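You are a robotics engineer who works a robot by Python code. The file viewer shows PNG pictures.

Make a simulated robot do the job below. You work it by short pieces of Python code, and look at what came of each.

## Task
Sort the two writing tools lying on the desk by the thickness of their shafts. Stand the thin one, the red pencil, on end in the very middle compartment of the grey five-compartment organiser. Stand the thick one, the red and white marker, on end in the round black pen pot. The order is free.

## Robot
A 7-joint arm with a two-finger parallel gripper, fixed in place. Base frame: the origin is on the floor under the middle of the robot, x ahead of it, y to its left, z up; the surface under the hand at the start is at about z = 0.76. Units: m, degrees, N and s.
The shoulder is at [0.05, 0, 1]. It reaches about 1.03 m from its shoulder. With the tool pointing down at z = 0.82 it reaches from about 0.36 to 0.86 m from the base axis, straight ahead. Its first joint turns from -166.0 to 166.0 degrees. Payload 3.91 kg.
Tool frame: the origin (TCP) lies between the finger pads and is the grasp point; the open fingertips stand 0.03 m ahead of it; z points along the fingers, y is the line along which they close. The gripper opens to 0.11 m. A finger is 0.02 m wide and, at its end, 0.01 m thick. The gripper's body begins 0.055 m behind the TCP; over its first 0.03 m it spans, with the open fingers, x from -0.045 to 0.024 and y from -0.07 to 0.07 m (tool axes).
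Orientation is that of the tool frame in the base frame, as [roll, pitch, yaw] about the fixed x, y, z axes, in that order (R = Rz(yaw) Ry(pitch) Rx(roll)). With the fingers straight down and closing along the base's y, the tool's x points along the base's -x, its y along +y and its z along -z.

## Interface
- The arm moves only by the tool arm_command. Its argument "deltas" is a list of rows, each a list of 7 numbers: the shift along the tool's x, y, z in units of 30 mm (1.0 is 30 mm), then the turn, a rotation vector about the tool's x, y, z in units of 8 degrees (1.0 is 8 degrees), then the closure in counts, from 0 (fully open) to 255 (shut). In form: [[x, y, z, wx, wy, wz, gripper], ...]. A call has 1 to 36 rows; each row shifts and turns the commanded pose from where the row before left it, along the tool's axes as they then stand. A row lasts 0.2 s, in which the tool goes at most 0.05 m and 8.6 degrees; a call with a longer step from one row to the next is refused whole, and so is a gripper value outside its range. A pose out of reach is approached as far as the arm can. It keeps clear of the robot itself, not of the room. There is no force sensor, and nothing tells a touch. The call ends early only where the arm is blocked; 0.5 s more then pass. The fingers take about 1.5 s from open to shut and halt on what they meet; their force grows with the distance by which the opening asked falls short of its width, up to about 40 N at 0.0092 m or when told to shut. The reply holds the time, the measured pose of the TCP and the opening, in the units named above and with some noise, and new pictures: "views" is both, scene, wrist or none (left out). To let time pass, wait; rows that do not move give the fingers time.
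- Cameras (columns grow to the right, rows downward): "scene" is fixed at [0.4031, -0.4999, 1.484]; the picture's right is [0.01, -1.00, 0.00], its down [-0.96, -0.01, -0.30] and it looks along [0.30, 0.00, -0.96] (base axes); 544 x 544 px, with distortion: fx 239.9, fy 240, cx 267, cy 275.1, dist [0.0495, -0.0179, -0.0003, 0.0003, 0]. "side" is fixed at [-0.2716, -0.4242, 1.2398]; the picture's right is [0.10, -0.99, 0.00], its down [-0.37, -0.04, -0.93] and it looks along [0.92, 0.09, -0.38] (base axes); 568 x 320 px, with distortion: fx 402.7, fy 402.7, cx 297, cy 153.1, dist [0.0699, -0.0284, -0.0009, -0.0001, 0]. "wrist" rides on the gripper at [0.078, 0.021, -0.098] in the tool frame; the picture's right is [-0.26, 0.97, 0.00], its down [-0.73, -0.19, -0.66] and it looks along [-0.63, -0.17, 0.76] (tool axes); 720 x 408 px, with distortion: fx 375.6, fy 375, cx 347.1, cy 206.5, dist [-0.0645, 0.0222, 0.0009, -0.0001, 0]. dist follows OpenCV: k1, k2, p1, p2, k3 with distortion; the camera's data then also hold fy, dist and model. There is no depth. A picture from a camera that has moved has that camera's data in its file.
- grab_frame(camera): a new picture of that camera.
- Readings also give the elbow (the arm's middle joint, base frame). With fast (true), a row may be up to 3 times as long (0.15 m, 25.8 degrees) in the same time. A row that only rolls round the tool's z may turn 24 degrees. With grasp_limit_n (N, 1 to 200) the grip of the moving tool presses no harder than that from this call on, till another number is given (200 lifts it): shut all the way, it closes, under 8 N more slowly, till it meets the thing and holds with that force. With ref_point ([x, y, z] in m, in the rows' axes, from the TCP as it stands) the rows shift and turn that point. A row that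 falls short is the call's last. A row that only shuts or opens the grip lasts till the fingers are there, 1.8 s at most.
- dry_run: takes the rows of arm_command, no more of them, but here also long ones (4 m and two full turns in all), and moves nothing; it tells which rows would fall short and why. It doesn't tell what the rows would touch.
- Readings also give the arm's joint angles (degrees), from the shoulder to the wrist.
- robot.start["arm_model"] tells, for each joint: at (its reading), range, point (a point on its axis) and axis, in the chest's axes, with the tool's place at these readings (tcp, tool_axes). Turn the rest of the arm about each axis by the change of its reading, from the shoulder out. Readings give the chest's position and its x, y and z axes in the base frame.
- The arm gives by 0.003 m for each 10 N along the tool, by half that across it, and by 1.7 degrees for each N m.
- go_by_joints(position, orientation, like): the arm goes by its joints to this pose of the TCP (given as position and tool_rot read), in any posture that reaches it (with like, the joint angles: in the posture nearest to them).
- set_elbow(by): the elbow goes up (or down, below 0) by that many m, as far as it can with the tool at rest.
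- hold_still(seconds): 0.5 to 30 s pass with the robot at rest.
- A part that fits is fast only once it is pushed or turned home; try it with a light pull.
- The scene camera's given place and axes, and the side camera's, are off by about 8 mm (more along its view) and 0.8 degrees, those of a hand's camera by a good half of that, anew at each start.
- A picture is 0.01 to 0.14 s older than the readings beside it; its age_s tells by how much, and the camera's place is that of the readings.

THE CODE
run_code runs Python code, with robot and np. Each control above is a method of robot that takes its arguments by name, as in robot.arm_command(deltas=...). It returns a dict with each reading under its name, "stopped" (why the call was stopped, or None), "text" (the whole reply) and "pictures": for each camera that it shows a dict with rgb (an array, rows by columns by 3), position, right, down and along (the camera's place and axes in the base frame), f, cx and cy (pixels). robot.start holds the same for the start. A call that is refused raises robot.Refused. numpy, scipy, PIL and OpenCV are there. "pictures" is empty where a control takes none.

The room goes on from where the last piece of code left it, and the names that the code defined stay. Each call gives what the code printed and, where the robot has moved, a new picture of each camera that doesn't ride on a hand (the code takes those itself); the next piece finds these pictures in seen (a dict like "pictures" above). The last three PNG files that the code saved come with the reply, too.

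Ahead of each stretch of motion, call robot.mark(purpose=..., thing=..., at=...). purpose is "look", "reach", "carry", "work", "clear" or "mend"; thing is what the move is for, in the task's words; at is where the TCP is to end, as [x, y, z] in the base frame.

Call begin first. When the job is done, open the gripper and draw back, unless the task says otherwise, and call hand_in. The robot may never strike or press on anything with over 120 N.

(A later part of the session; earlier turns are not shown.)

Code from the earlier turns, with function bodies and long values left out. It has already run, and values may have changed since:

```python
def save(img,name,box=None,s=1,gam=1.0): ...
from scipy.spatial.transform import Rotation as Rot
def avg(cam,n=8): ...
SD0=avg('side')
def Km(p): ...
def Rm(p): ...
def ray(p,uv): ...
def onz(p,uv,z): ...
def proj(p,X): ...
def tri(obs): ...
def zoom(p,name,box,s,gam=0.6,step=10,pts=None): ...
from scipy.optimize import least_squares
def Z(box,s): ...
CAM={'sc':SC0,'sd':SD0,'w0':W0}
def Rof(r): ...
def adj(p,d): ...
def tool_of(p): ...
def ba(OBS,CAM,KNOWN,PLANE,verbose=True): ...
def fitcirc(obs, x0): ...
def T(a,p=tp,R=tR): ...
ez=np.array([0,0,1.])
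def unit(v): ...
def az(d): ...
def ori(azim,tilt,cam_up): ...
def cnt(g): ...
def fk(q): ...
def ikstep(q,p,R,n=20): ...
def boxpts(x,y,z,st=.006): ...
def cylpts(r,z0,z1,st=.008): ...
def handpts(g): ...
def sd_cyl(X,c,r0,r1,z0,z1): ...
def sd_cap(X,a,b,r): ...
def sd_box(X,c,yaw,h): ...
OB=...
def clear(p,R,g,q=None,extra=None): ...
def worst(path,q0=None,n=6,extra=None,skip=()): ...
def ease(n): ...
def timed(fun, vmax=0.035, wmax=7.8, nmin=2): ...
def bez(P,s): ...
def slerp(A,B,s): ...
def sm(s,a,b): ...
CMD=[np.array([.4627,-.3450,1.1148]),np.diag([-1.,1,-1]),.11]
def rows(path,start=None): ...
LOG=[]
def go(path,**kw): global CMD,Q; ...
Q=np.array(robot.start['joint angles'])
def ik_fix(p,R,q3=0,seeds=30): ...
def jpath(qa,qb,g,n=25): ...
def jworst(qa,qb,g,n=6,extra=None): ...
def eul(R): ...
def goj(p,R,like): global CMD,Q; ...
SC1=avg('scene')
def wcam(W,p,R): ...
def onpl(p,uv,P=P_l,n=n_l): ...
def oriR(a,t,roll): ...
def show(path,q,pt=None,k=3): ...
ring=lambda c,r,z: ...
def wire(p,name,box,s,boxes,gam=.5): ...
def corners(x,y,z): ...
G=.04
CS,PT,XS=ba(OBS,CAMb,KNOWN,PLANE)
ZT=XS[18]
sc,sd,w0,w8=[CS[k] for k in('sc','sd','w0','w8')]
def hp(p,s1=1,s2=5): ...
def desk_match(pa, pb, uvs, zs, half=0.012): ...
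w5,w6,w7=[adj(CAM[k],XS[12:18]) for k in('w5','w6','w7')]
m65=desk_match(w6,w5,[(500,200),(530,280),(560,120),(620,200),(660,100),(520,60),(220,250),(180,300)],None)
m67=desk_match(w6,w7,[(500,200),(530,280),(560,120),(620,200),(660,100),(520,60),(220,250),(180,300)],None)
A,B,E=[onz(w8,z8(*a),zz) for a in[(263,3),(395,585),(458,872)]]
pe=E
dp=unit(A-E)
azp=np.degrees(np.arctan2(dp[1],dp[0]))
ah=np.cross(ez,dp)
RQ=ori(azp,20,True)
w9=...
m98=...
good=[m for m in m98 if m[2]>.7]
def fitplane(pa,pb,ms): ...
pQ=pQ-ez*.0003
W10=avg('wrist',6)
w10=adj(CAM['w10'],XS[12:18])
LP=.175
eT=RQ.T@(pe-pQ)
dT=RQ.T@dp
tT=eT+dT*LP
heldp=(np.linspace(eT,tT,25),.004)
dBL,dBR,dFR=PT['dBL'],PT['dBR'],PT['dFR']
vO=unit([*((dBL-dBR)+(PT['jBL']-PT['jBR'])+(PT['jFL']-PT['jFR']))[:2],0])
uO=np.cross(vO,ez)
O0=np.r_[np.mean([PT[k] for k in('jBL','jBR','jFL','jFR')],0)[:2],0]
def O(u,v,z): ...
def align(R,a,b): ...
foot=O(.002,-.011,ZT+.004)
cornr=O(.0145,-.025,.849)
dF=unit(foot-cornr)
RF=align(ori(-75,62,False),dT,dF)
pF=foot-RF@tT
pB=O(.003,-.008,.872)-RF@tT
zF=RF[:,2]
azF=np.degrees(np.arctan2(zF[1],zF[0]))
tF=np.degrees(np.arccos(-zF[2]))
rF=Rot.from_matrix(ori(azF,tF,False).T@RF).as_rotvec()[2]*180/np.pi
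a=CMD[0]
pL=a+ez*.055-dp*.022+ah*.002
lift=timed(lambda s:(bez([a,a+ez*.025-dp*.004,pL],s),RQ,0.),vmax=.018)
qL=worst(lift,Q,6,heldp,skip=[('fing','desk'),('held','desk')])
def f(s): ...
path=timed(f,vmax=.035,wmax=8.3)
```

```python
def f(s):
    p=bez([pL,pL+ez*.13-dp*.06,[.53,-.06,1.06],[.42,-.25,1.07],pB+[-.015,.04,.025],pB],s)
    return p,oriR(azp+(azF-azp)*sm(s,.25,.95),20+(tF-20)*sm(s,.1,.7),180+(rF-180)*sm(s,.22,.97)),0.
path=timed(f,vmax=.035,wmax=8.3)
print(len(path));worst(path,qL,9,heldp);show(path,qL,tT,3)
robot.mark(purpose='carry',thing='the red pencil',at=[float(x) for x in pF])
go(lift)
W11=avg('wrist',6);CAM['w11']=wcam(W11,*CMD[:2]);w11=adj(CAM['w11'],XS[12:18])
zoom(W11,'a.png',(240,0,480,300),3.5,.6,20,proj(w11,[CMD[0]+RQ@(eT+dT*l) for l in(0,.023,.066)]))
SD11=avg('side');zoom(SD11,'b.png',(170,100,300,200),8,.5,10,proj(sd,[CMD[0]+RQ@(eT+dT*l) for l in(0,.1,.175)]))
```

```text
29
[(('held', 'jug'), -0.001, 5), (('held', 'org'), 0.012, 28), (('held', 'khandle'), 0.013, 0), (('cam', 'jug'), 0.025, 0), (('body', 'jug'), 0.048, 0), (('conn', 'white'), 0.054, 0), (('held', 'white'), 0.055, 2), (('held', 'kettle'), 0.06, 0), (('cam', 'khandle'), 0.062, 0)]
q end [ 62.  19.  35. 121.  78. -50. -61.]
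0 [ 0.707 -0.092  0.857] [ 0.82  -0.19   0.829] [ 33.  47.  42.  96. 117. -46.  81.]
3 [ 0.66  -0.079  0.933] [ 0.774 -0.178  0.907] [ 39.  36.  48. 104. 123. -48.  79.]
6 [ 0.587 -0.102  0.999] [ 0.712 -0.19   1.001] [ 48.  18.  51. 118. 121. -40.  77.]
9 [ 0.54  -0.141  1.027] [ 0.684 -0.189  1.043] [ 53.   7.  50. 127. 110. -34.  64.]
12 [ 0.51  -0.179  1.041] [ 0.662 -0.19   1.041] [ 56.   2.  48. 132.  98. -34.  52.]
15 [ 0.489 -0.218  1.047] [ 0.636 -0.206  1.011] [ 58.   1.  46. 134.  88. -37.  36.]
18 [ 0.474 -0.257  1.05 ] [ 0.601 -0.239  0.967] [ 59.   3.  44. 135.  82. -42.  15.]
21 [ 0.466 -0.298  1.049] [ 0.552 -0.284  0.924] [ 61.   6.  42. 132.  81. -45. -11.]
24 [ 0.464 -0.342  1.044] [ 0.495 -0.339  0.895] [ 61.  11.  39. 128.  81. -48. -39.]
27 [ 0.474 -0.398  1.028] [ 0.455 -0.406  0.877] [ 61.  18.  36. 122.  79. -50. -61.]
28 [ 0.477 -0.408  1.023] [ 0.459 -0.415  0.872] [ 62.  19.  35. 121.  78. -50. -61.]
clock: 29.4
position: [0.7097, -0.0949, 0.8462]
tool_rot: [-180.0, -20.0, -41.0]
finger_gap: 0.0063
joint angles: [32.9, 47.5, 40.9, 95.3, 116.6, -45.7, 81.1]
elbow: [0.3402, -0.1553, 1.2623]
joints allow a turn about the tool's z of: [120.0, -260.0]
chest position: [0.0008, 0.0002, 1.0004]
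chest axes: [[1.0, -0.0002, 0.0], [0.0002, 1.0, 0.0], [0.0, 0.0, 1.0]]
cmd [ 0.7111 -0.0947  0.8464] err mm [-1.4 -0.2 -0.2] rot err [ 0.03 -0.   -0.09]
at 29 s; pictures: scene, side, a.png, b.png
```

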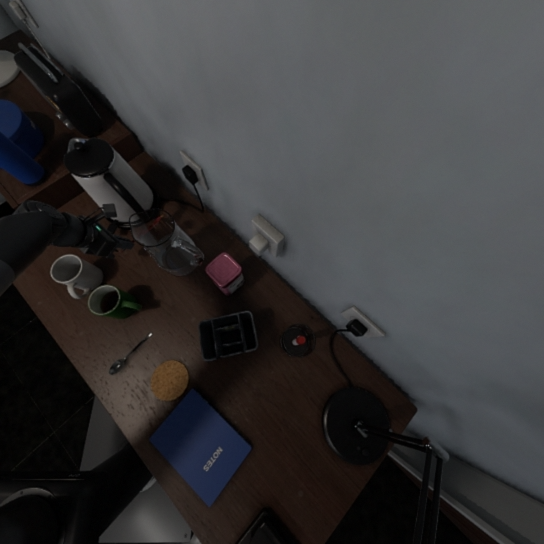

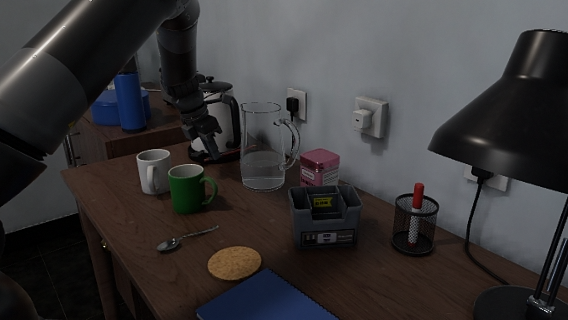

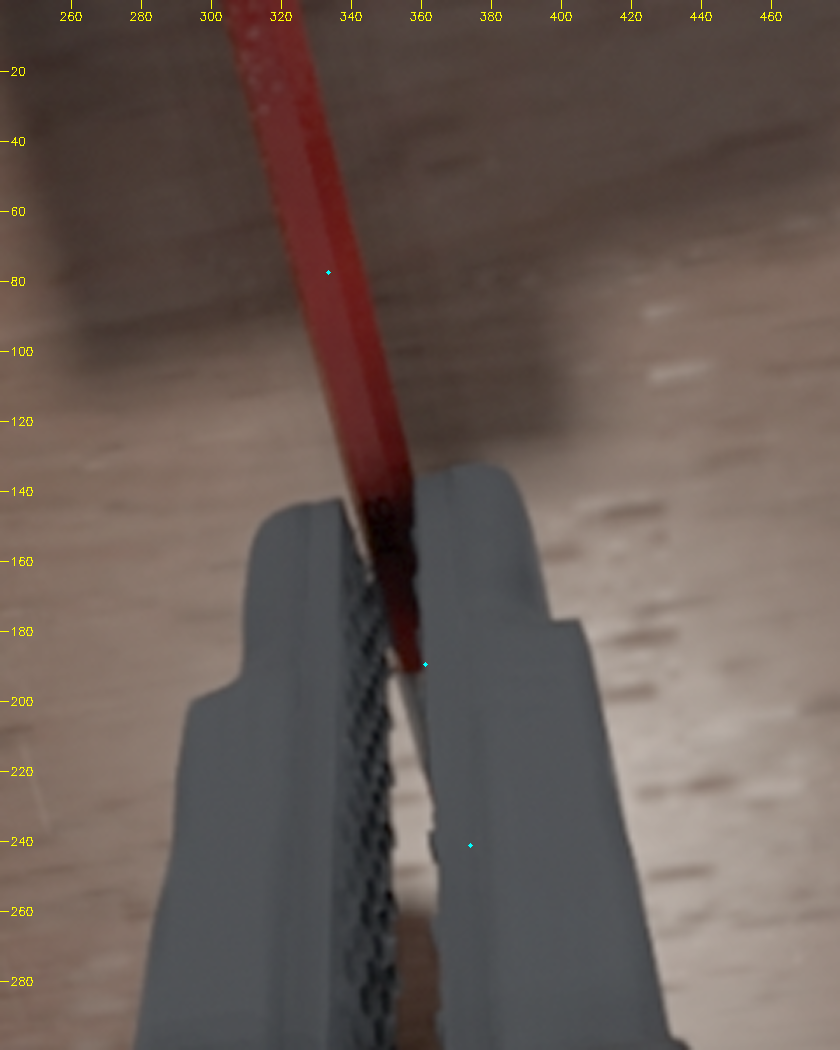

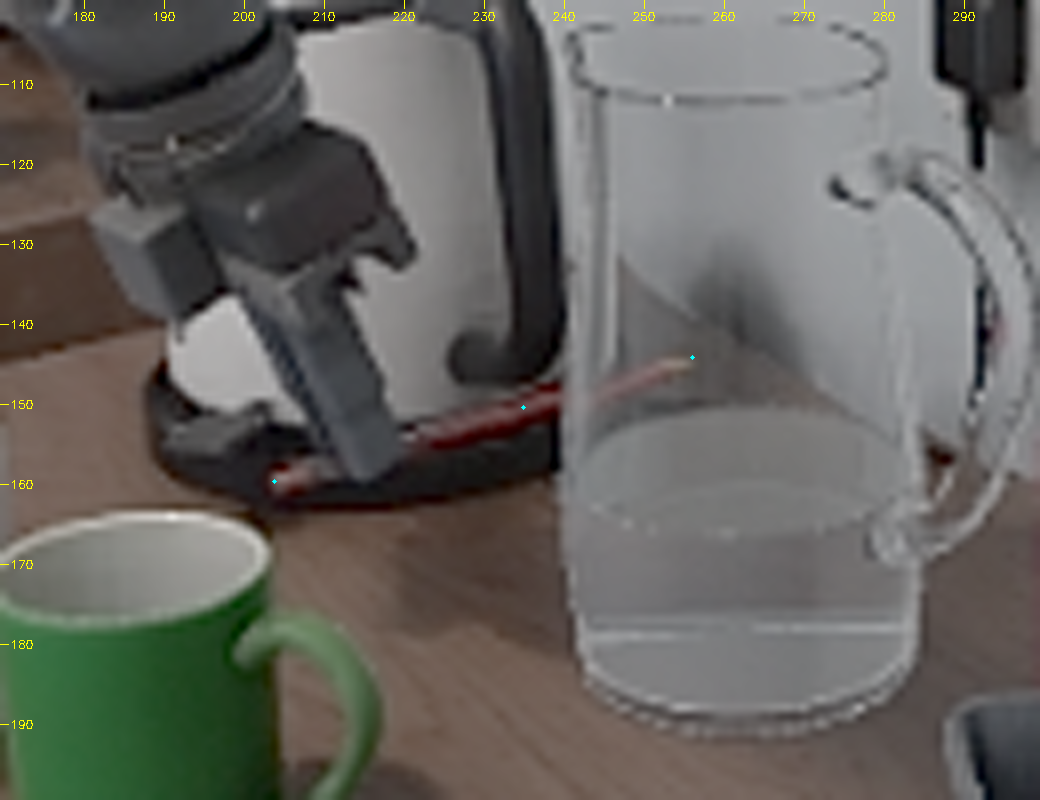

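```python
def mk(P2,P3,r0,t0):
    def f(s):
        p=bez([pL,pL+ez*.12-dp*.055,P2,P3,pB+[-.015,.04,.025],pB],s)
        return p,oriR(azp+(azF-azp)*sm(s,.3,.95),20+(tF-20)*sm(s,t0,.7),180+(rF-180)*sm(s,r0,.97)),0.
    return f
res=[]
for P2 in([.56,.02,1.06],[.53,.0,1.06],[.58,.0,1.09],[.55,-.01,1.09]):
  for P3 in([.43,-.22,1.06],[.45,-.22,1.08]):
    for r0 in(.12,.22):
      for t0 in(0.,.1):
        f=mk(P2,P3,r0,t0);S=[f(s) for s in np.linspace(0,1,60)]
        X=np.vstack([p+heldp[0]@R.T for p,R,_ in S])
        res.append((round(float(OB['jug'](X).min()-.004),3),round(float(OB['khandle'](X).min()-.004),3),round(float(OB['kettle'](X).min()-.004),3),round(sum(np.linalg.norm(b[0]-a[0]) for a,b in zip(S,S[1:])),3),P2,P3,r0,t0))
for r in sorted(res,reverse=True)[:14]:print(r)
```

```text
(0.045, 0.013, 0.055, np.float64(0.585), [0.56, 0.02, 1.06], [0.43, -0.22, 1.06], 0.12, 0.1)
(0.044, 0.013, 0.055, np.float64(0.585), [0.56, 0.02, 1.06], [0.43, -0.22, 1.06], 0.12, 0.0)
(0.042, 0.013, 0.055, np.float64(0.586), [0.56, 0.02, 1.06], [0.45, -0.22, 1.08], 0.12, 0.1)
(0.041, 0.013, 0.055, np.float64(0.586), [0.56, 0.02, 1.06], [0.45, -0.22, 1.08], 0.12, 0.0)
(0.041, 0.013, 0.055, np.float64(0.584), [0.58, 0.0, 1.09], [0.43, -0.22, 1.06], 0.12, 0.1)
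(0.04, 0.013, 0.055, np.float64(0.584), [0.58, 0.0, 1.09], [0.43, -0.22, 1.06], 0.12, 0.0)
(0.037, 0.013, 0.055, np.float64(0.585), [0.55, -0.01, 1.09], [0.45, -0.22, 1.08], 0.12, 0.1)
(0.037, 0.013, 0.055, np.float64(0.585), [0.55, -0.01, 1.09], [0.45, -0.22, 1.08], 0.12, 0.0)
(0.037, 0.013, 0.055, np.float64(0.584), [0.55, -0.01, 1.09], [0.43, -0.22, 1.06], 0.12, 0.1)
(0.037, 0.013, 0.055, np.float64(0.583), [0.53, 0.0, 1.06], [0.45, -0.22, 1.08], 0.12, 0.1)
(0.037, 0.013, 0.055, np.float64(0.583), [0.53, 0.0, 1.06], [0.45, -0.22, 1.08], 0.12, 0.0)
(0.037, 0.013, 0.055, np.float64(0.583), [0.53, 0.0, 1.06], [0.43, -0.22, 1.06], 0.12, 0.1)
(0.036, 0.013, 0.055, np.float64(0.585), [0.58, 0.0, 1.09], [0.45, -0.22, 1.08], 0.12, 0.1)
(0.036, 0.013, 0.055, np.float64(0.584), [0.55, -0.01, 1.09], [0.43, -0.22, 1.06], 0.12, 0.0)
at 29 s; pictures: none, as the robot has not moved
```

```python
path=timed(mk([.56,.02,1.06],[.43,-.22,1.06],.12,.05),vmax=.035,wmax=8.3)
print(len(path));worst(path,Q,9,heldp);show(path,Q,tT,3)
t=robot.dry_run(deltas=rows(path))['text'];print(t)
ok=min(min(clear(*x,None,heldp).values()) for x in path);print(ok)
if t.startswith('every') and ok>.011:
    go(path)
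    W12=avg('wrist',6);CAM['w12']=wcam(W12,*CMD[:2]);w12=adj(CAM['w12'],XS[12:18]);SD12=avg('side',12);SC12=avg('scene',12)
    Pn=[CMD[0]+CMD[1]@(eT+dT*l) for l in(0,.1,.175)]
    zoom(W12,'a.png',(0,0,720,408),1.6,.6,40,proj(w12,Pn[:2]))
    zoom(SD12,'b.png',(280,90,390,230),8,.5,10,proj(sd,Pn))
    zoom(SC12,'c.png',(185,290,275,370),11,.45,10,proj(sc,Pn))
```

```text
28
[(('held', 'org'), 0.012, 27), (('held', 'khandle'), 0.013, 0), (('cam', 'jug'), 0.025, 0), (('held', 'jug'), 0.046, 4), (('body', 'jug'), 0.048, 0), (('held', 'white'), 0.051, 2), (('conn', 'white'), 0.053, 0), (('held', 'kettle'), 0.059, 0), (('cam', 'khandle'), 0.062, 0)]
q end [ 60.  19.  33. 121.  78. -50. -61.]
0 [ 0.707 -0.092  0.857] [ 0.82  -0.19   0.828] [ 33.  46.  42.  96. 117. -46.  81.]
3 [ 0.665 -0.068  0.931] [ 0.78  -0.165  0.911] [ 36.  35.  46. 104. 121. -47.  82.]
6 [ 0.607 -0.07   0.988] [ 0.747 -0.131  0.989] [ 42.  21.  50. 116. 115. -43.  71.]
9 [ 0.567 -0.094  1.015] [ 0.719 -0.11   1.019] [ 47.  12.  51. 125. 107. -38.  57.]
12 [ 0.534 -0.13   1.031] [ 0.684 -0.111  1.014] [ 50.   5.  49. 131.  98. -37.  42.]
15 [ 0.507 -0.174  1.041] [ 0.645 -0.14   0.985] [ 52.   3.  47. 134.  89. -39.  26.]
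18 [ 0.486 -0.224  1.046] [ 0.597 -0.196  0.945] [ 54.   3.  44. 135.  83. -43.   5.]
21 [ 0.472 -0.281  1.046] [ 0.538 -0.267  0.909] [ 57.   6.  41. 133.  82. -46. -20.]
24 [ 0.467 -0.348  1.04 ] [ 0.476 -0.349  0.888] [ 59.  12.  37. 127.  81. -49. -48.]
27 [ 0.477 -0.408  1.023] [ 0.459 -0.415  0.872] [ 60.  19.  33. 121.  78. -50. -61.]
every row is in reach
0.012000000000000056
clock: 35.6
position: [0.477, -0.4078, 1.0231]
tool_rot: [-164.9, 59.2, 119.3]
finger_gap: 0.0063
joint angles: [60.0, 18.9, 33.5, 121.3, 78.0, -49.7, -61.5]
elbow: [0.153, -0.1331, 1.3862]
joints allow a turn about the tool's z of: [230.0, -110.0]
chest position: [0.0008, 0.0002, 1.0004]
chest axes: [[1.0, -0.0002, 0.0], [0.0002, 1.0, 0.0], [0.0, 0.0, 1.0]]
cmd [ 0.4774 -0.4076  1.0231] err mm [-0.4 -0.2 -0. ] rot err [-0.03  0.12 -0.05]
at 36 s; pictures: scene, side, a.png, b.png, c.png
```

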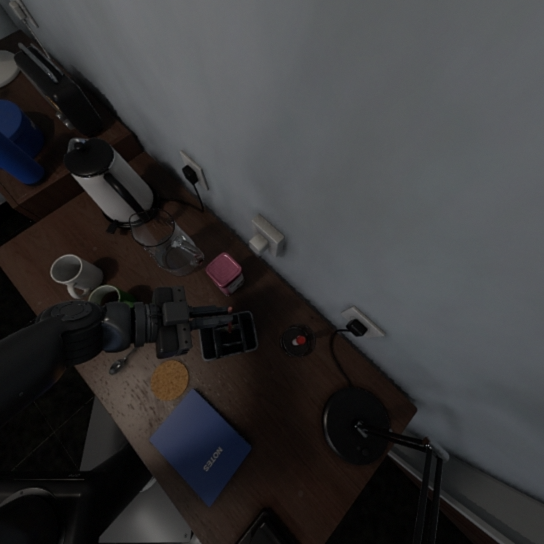

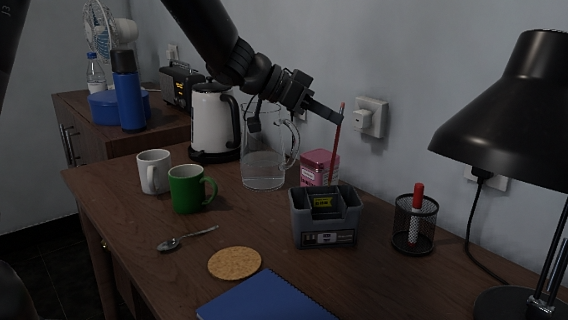

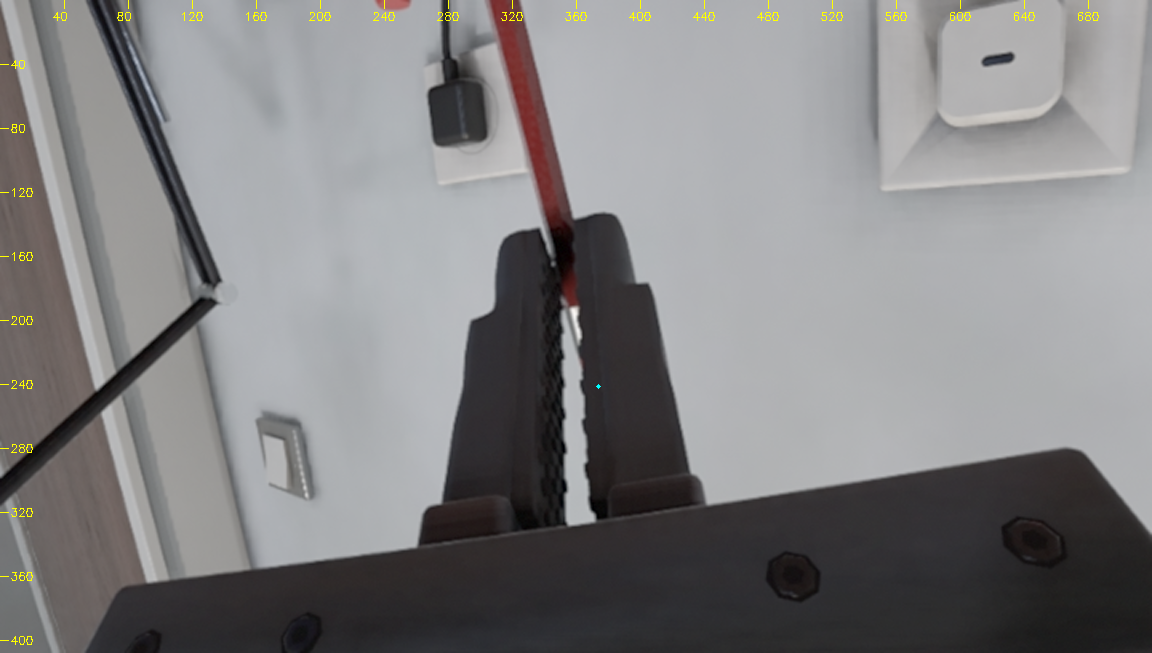

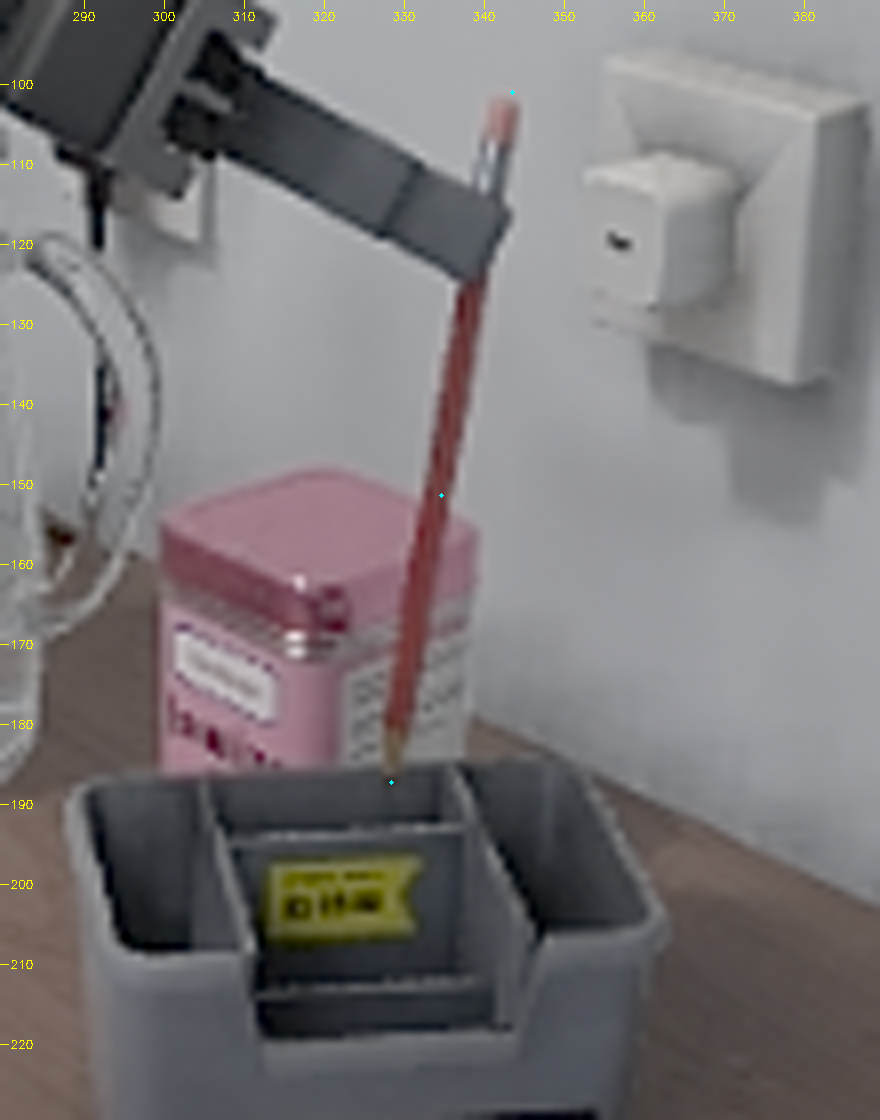

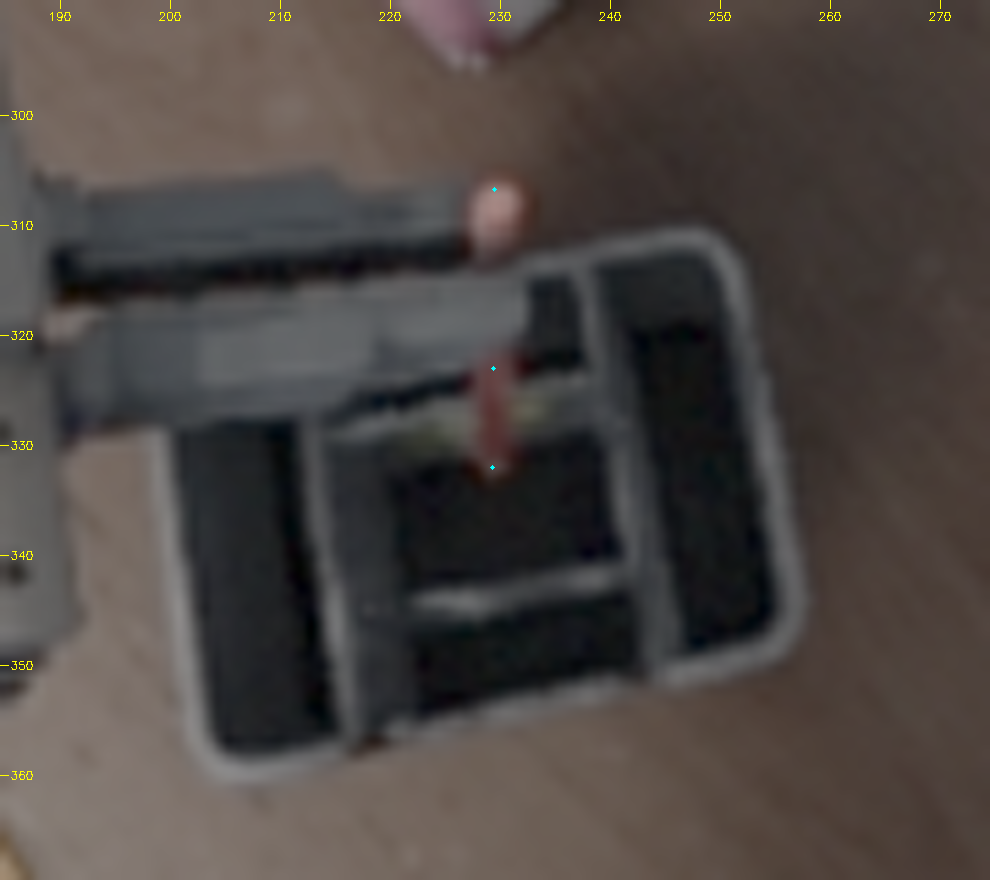

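```python
foot=O(.0025,-.0115,ZT+.0045);pF=foot-RF@tT
a=CMD[0]
path=timed(lambda s:(a+(pF-a)*s,RF,0.),vmax=.02);path=path[:-1]+[(pF+ez*.003,RF,0.),(pF,RF,0.)]
worst(path,Q,5);print([round(float(p[2]),4) for p,_,_ in path])
robot.mark(purpose='carry',thing='the red pencil',at=[float(x) for x in pF])
go(path)
W13=avg('wrist',6);CAM['w13']=wcam(W13,*CMD[:2]);w13=adj(CAM['w13'],XS[12:18]);SD13=avg('side',12);SC13=avg('scene',12)
Pn=[CMD[0]+CMD[1]@(eT+dT*l) for l in(0,.088,.175)]
zoom(W13,'a.png',(100,0,600,300),2.4,.6,20,proj(w13,Pn[:2]+[PT['dBR'],PT['jBR']]))
zoom(SD13,'b.png',(280,140,390,255),8,.5,10,proj(sd,Pn))
zoom(SC13,'c.png',(185,290,275,370),11,.45,10,proj(sc,Pn))
```

```text
[(('fing', 'org'), 0.035, 8), (('cam', 'org'), 0.044, 8), (('body', 'org'), 0.06, 8), (('body', 'tin'), 0.077, 8), (('wrist', 'org'), 0.082, 8)]
q end [ 57.  32.  31. 124.  63. -57. -46.]
[1.0171, 1.0051, 0.9872, 0.9692, 0.9512, 0.9332, 0.9212, 0.9182, 0.9152]
clock: 37.6
position: [0.4788, -0.4114, 0.9152]
tool_rot: [-165.0, 59.2, 119.3]
finger_gap: 0.0063
joint angles: [57.0, 31.8, 30.4, 123.7, 63.6, -57.0, -46.1]
elbow: [0.2028, -0.1991, 1.3389]
joints allow a turn about the tool's z of: [270.0, -130.0]
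chest position: [0.0008, 0.0002, 1.0004]
chest axes: [[1.0, -0.0002, -0.0001], [0.0002, 1.0, 0.0], [0.0001, 0.0, 1.0]]
cmd [ 0.4776 -0.4111  0.9152] err mm [ 1.2 -0.3 -0. ] rot err [-0.13  0.12 -0.05]
at 38 s; pictures: scene, side, a.png, b.png, c.png
```

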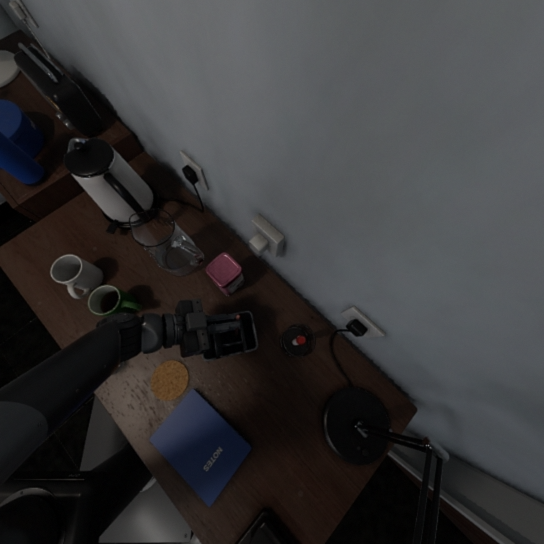

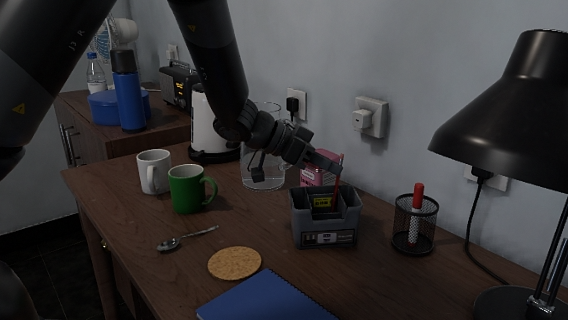

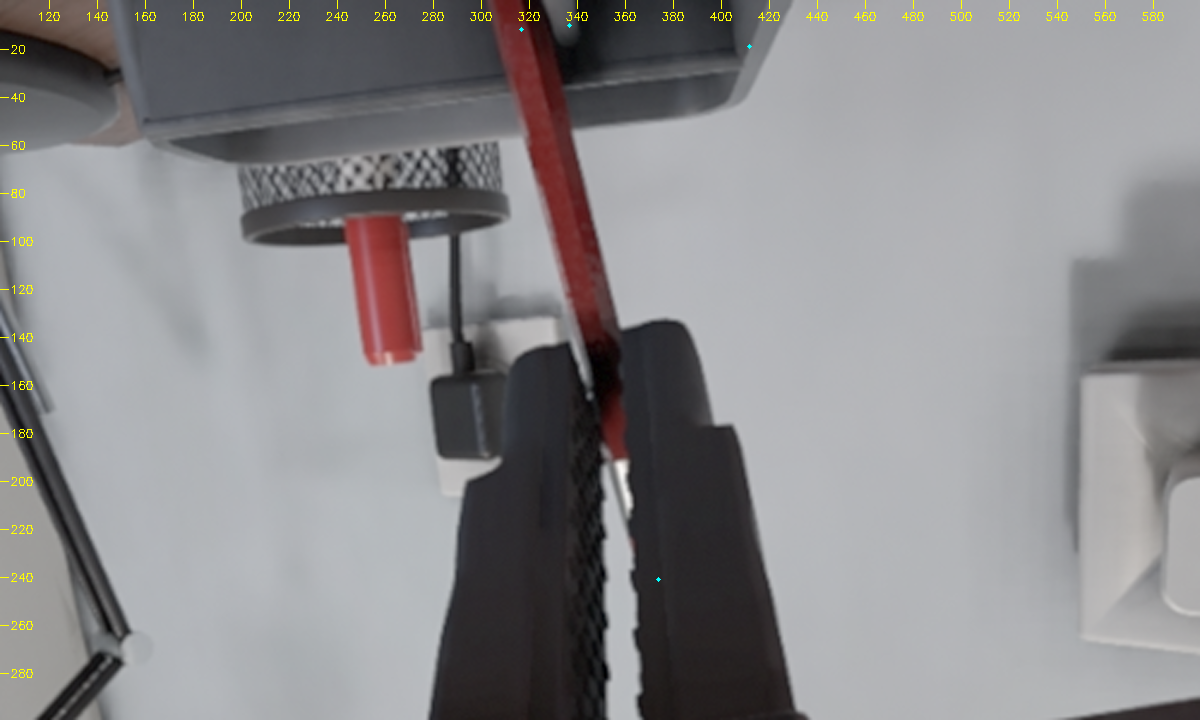

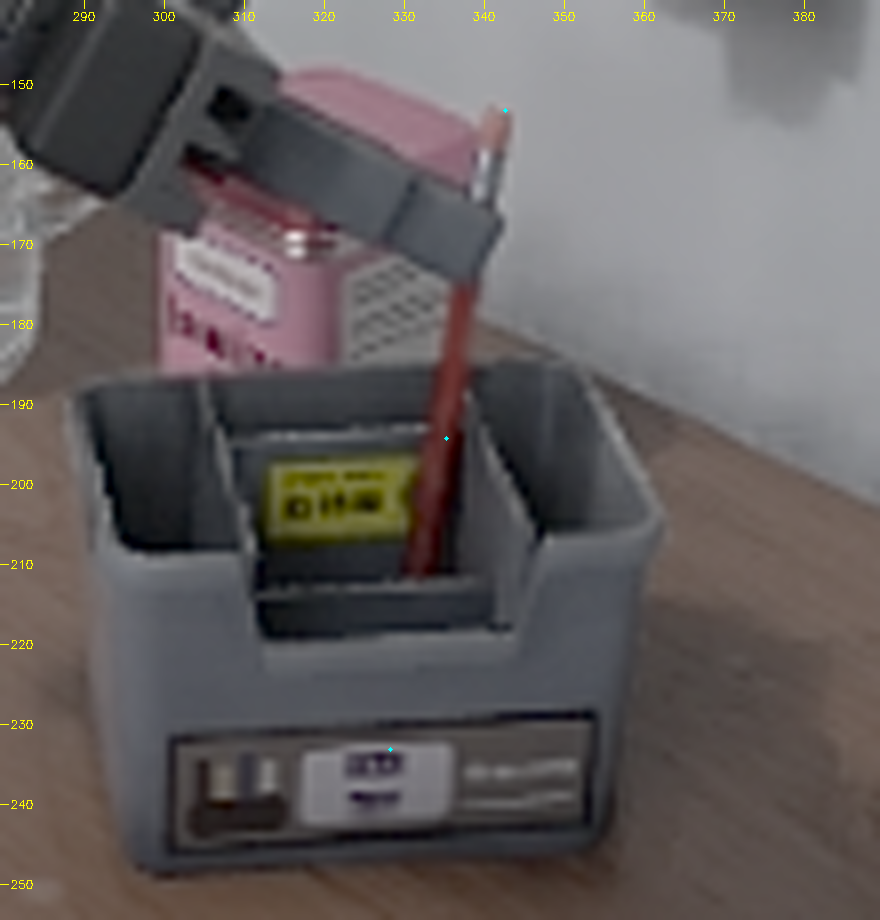

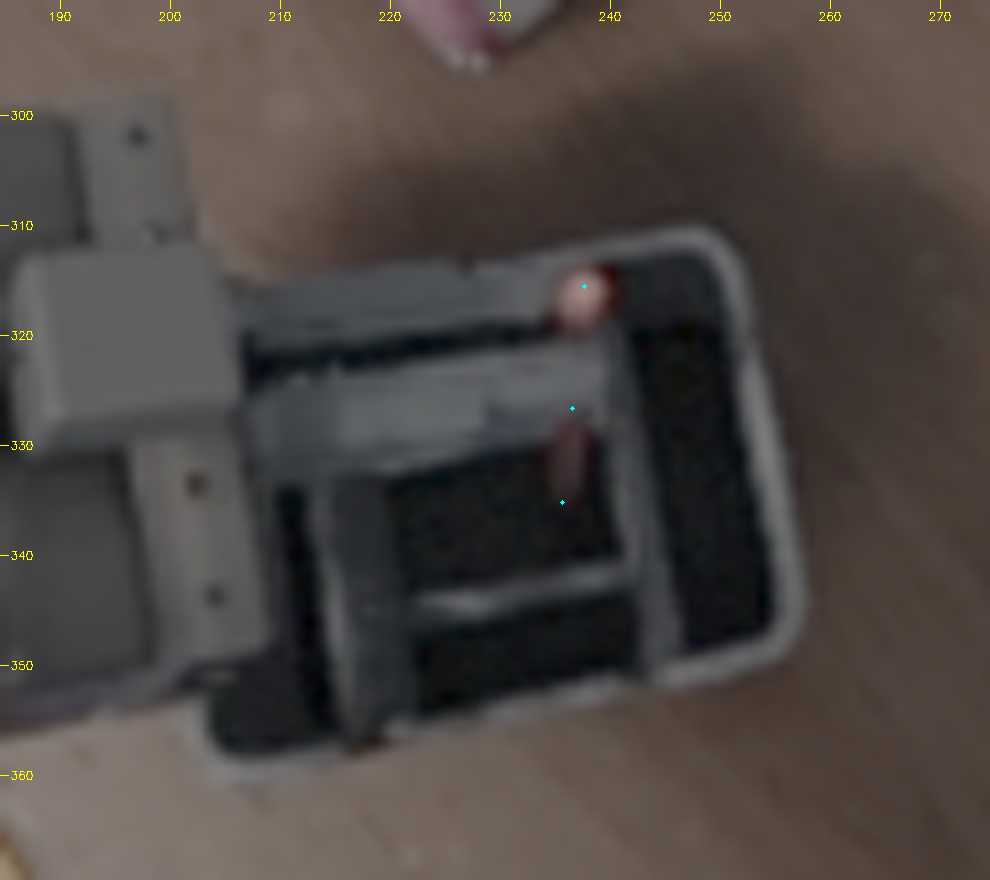

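```python
a=CMD[0];pE=a-RF[:,2]*.11+ez*.06
ret=timed(lambda s:(bez([a,a-RF[:,2]*.06,pE],s),RF,.04),vmax=.025)
ret=[(p,R,.04 if i<2 else .11) for i,(p,R,g) in enumerate(ret)]
path=[(a,RF,.04)]+ret
worst(path,Q,5);t=robot.dry_run(deltas=rows(path))['text'];print(t,pE)
robot.mark(purpose='clear',thing='the red pencil',at=[float(x) for x in pE])
go(path)
SD14=avg('side',12);SC14=avg('scene',12);W14=avg('wrist',4)
save(W14['rgb'],'a.png',None,1.5,.7)
zoom(SD14,'b.png',(280,130,450,265),6.5,.5,10)
zoom(SC14,'c.png',(185,290,325,370),8,.45,10)
```

```text
[(('fing', 'org'), 0.032, 0), (('cam', 'org'), 0.044, 0), (('fing', 'tin'), 0.049, 3), (('body', 'org'), 0.06, 0), (('body', 'tin'), 0.077, 0)]
q end [ 56.  12.  38. 130.  85. -54. -58.]
every row is in reach [ 0.45794887 -0.31741099  1.02940025]
clock: 40.9
position: [0.4587, -0.3167, 1.0296]
tool_rot: [-165.0, 59.4, 119.4]
finger_gap: 0.1096
joint angles: [55.0, 11.3, 36.8, 130.1, 84.5, -53.5, -57.7]
elbow: [0.134, -0.0803, 1.4054]
joints allow a turn about the tool's z of: [230.0, -110.0]
chest position: [0.0008, 0.0002, 1.0004]
chest axes: [[1.0, -0.0002, -0.0001], [0.0002, 1.0, 0.0], [0.0001, 0.0, 1.0]]
cmd [ 0.4579 -0.3174  1.0294] err mm [0.8 0.7 0.2] rot err [-0.22 -0.09 -0.05]
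at 41 s; pictures: scene, side, a.png, b.png, c.png
```

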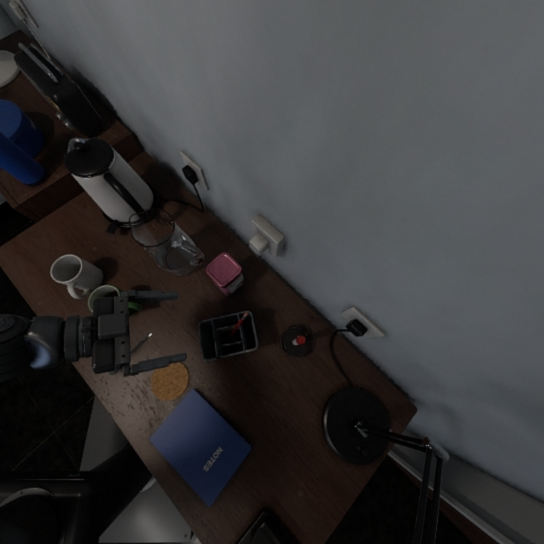

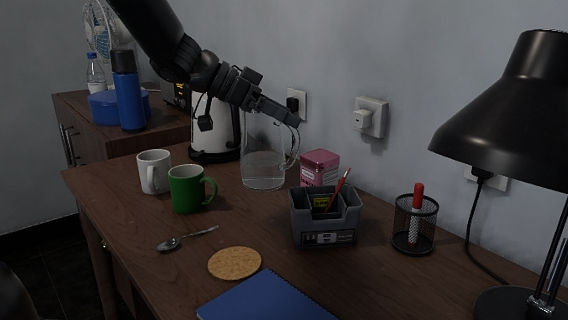

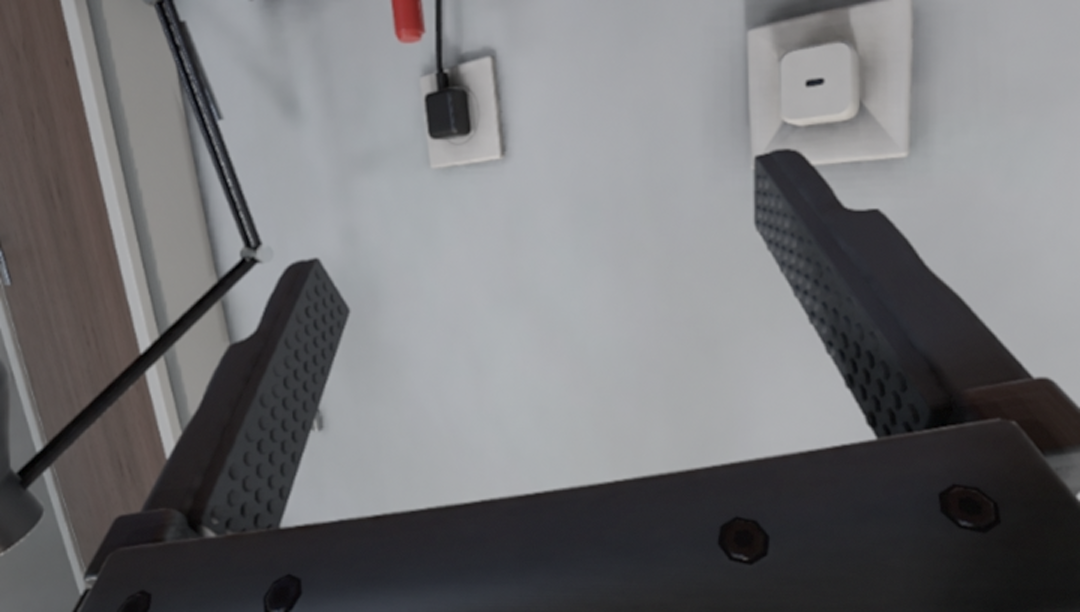

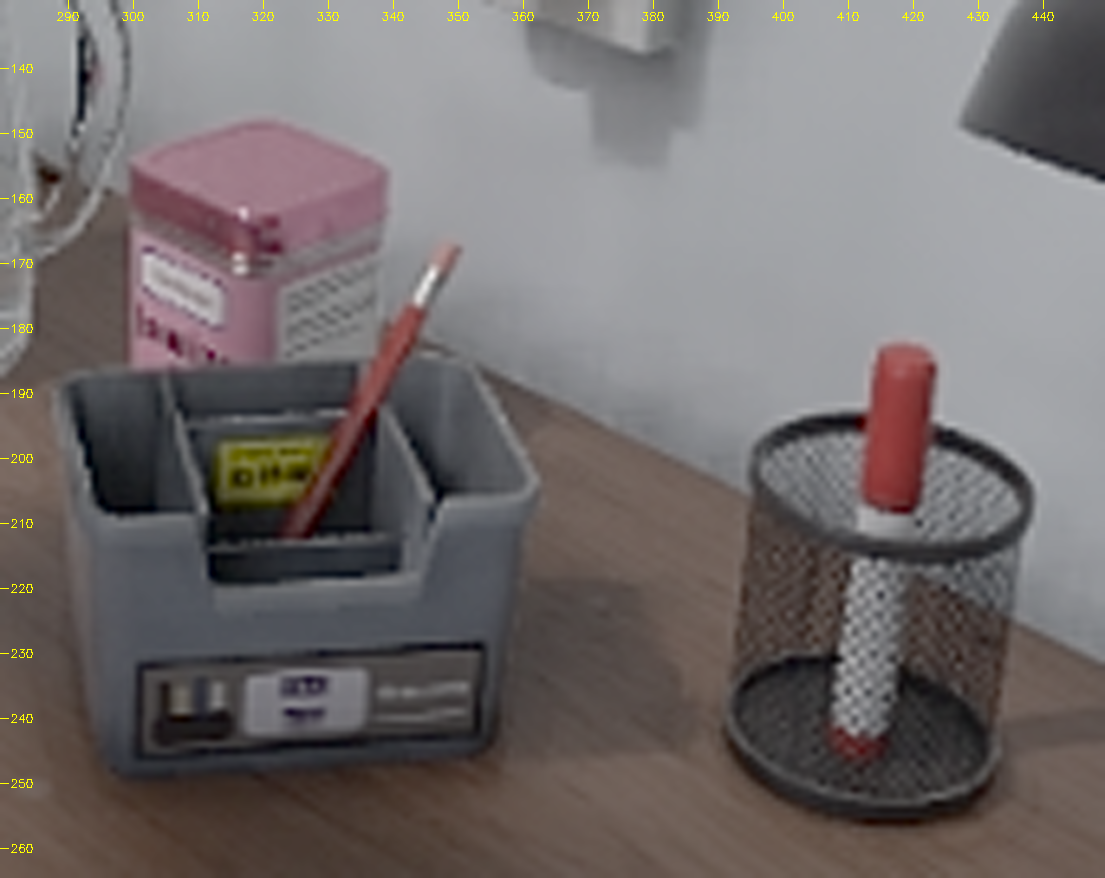

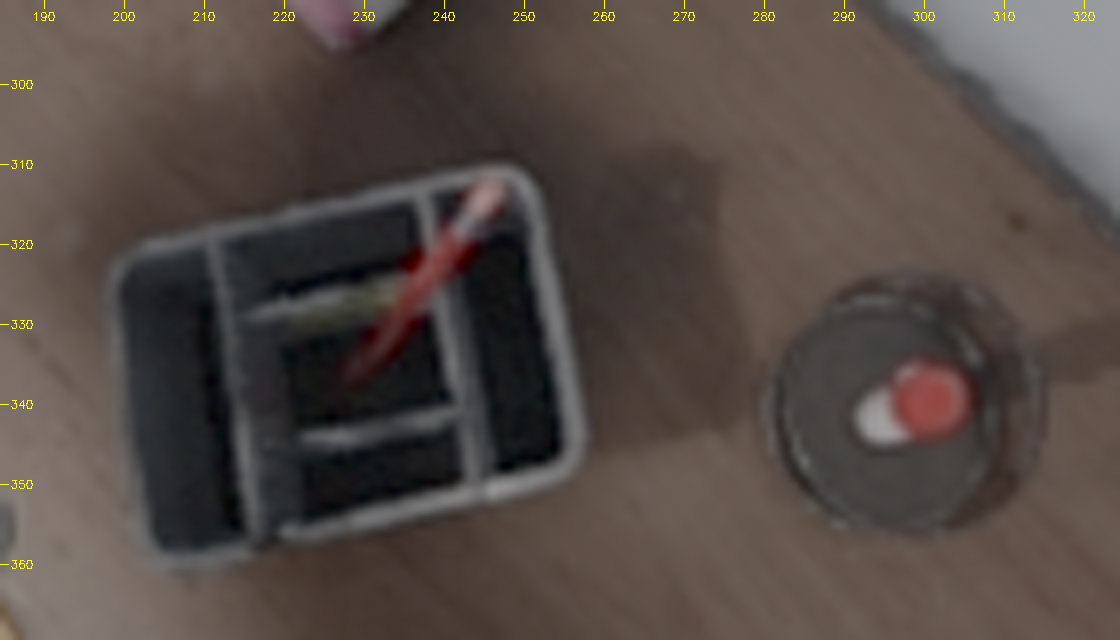

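```python
e1=Z((280,130),6.5);e2=Z((185,290),8)
top,r=tri([(sd,e1(452,247)),(sc,e2(494,186))]);print(top,r,(top-O0)@np.c_[uO,vO,ez])
def plane(p,a,b):
    o,d1=ray(p,a);_,d2=ray(p,b);return unit(np.cross(d1,d2))
d=unit(np.cross(plane(sd,e1(452,247),e1(292,535)),plane(sc,e2(494,186),e2(345,380))));d*=-np.sign(d[2]);print('lean',np.degrees(np.arccos(-d[2])),d@np.c_[uO,vO,ez])
print('foot',(top+d*.175-O0)@np.c_[uO,vO,ez],'lean by height',np.degrees(np.arccos((top[2]-.762)/.175)))
zoom(SC14,'a.png',(205,300,260,360),16,.33,5,proj(sc,[top,top+d*.175]))
zoom(SD14,'b.png',(300,160,360,225),14,.5,5,proj(sd,[top,top+d*.09]))
```

```text
[ 0.50137317 -0.45683937  0.89878071] [0.0008, 0.0008] [ 0.03626207 -0.05740116  0.89878071]
lean 36.35952417107428 [-0.28900911  0.51763405 -0.80531281]
foot [-0.01431453  0.0331848   0.75785097] lean by height 38.59232120842453
at 41 s; pictures: a.png, b.png
```

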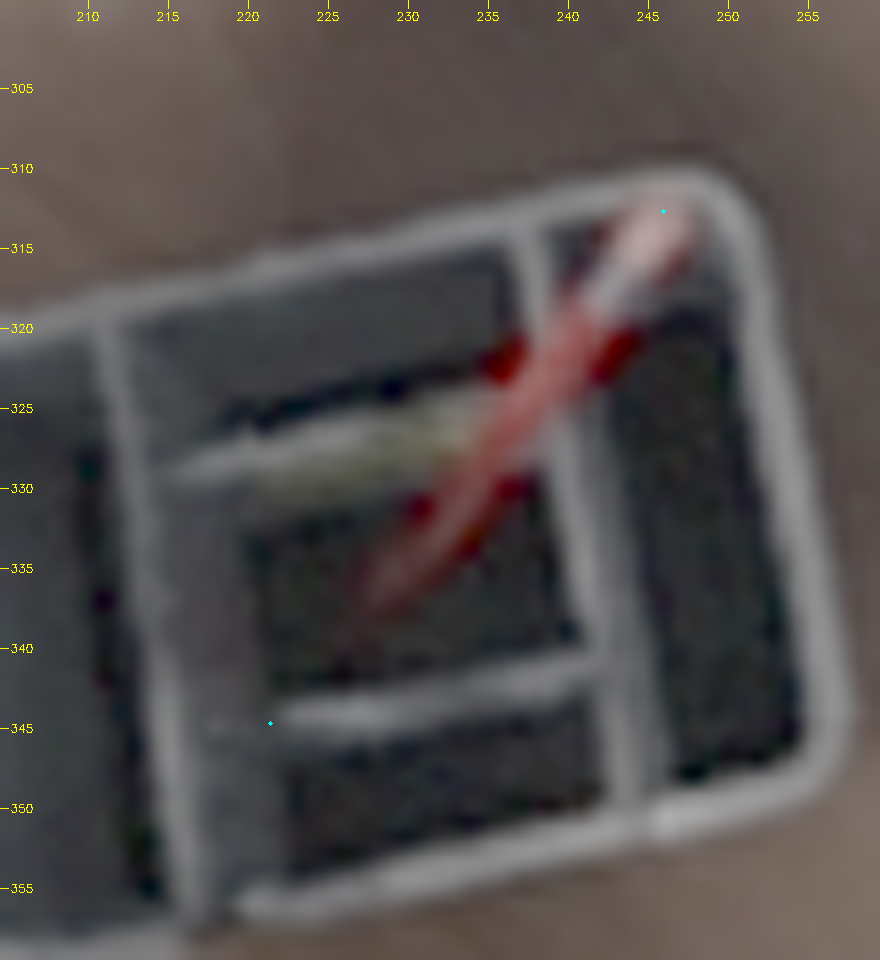

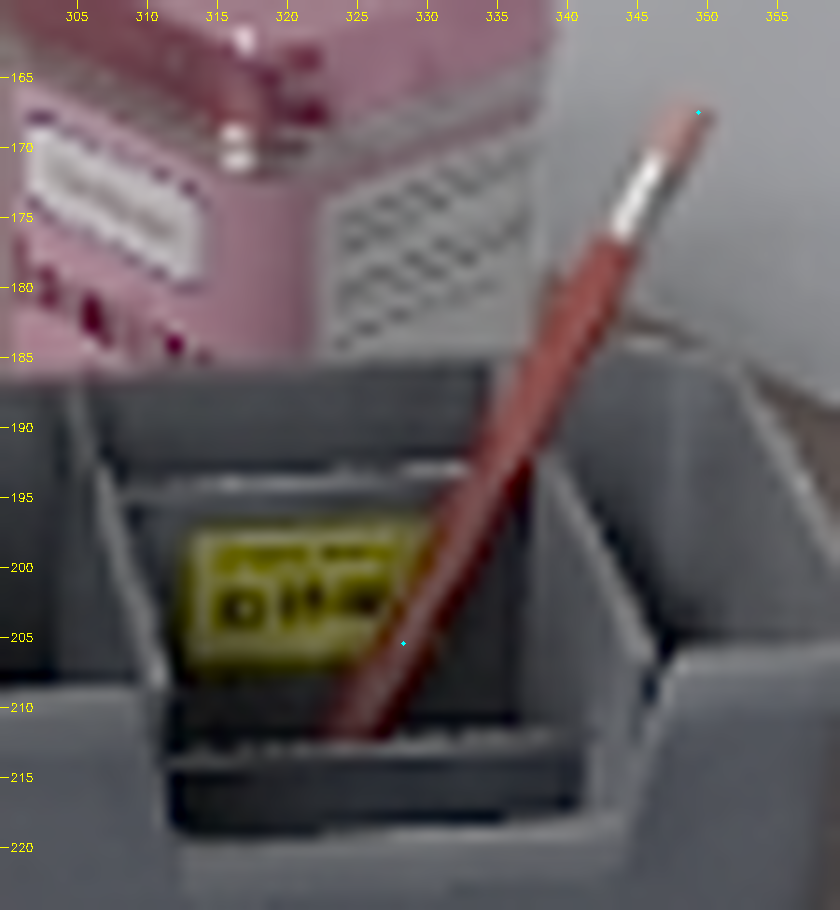

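```python
import time;time.sleep(3)
SD15=avg('side',8);SC15=avg('scene',8)
def dif(a,b,k=6):
    A=a['rgb'];B=b['rgb']*np.median(A)/np.median(b['rgb']);return np.clip(np.abs(A-B)*k,0,255)
print('pencil change',dif(SD14,SD15,1)[160:215,320:355].mean().round(2),dif(SD14,SD15,1)[160:215,320:355].max().round(1))
save(dif(SD0,SD15),'a.png',None,2);save(dif(SC1,SC15),'b.png',(0,90,460,544),2)
print(tri([(sd,e1(905,352)),(sc,e2(930,402))]))
```

```text
pencil change 0.27 1.4
(array([ 0.4390695 , -0.58574655,  0.89954761]), [0.0, 0.0])
at 41 s; pictures: a.png, b.png
```

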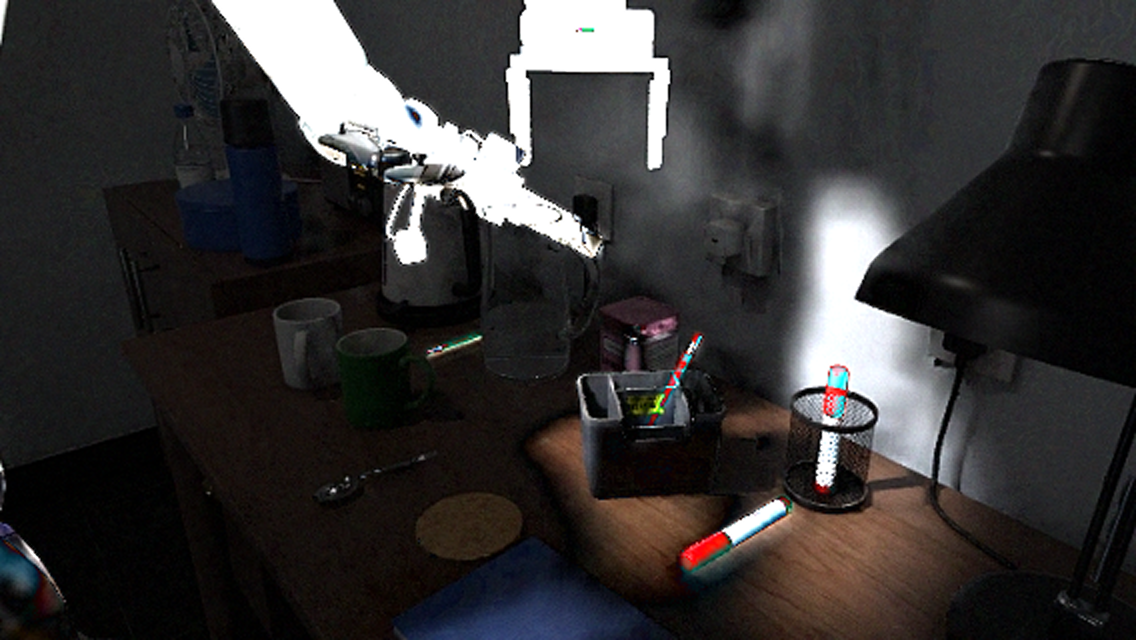

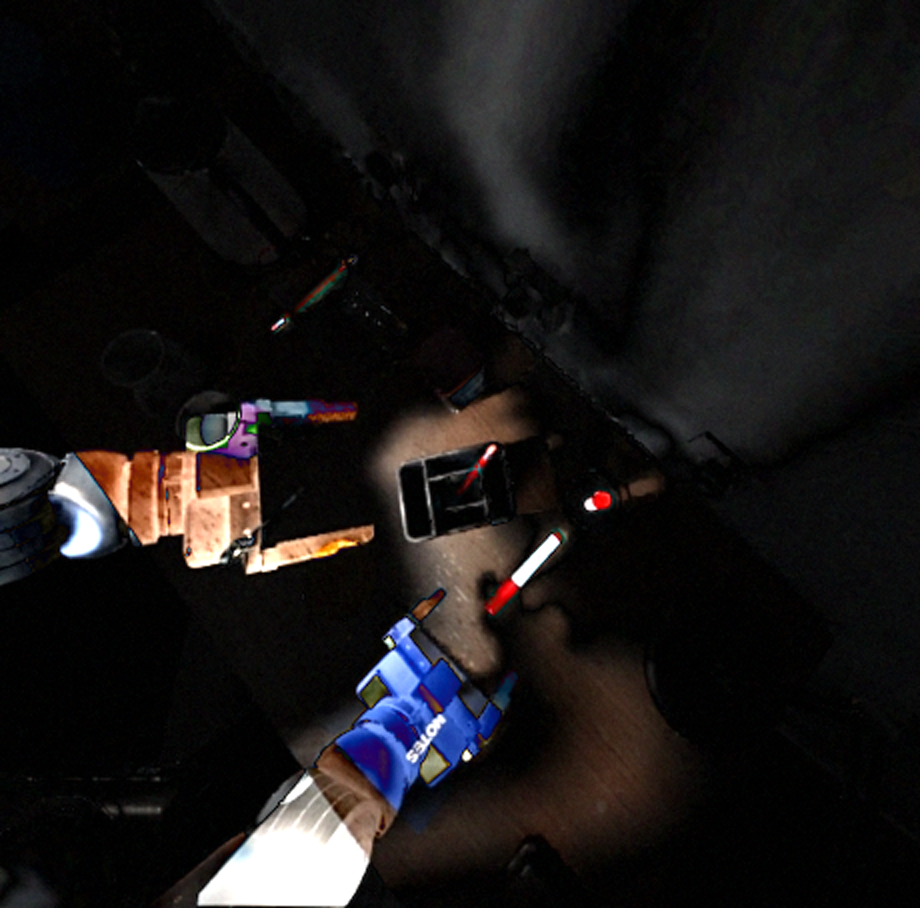

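Request:
hand_in()

```text
Handed in.
```

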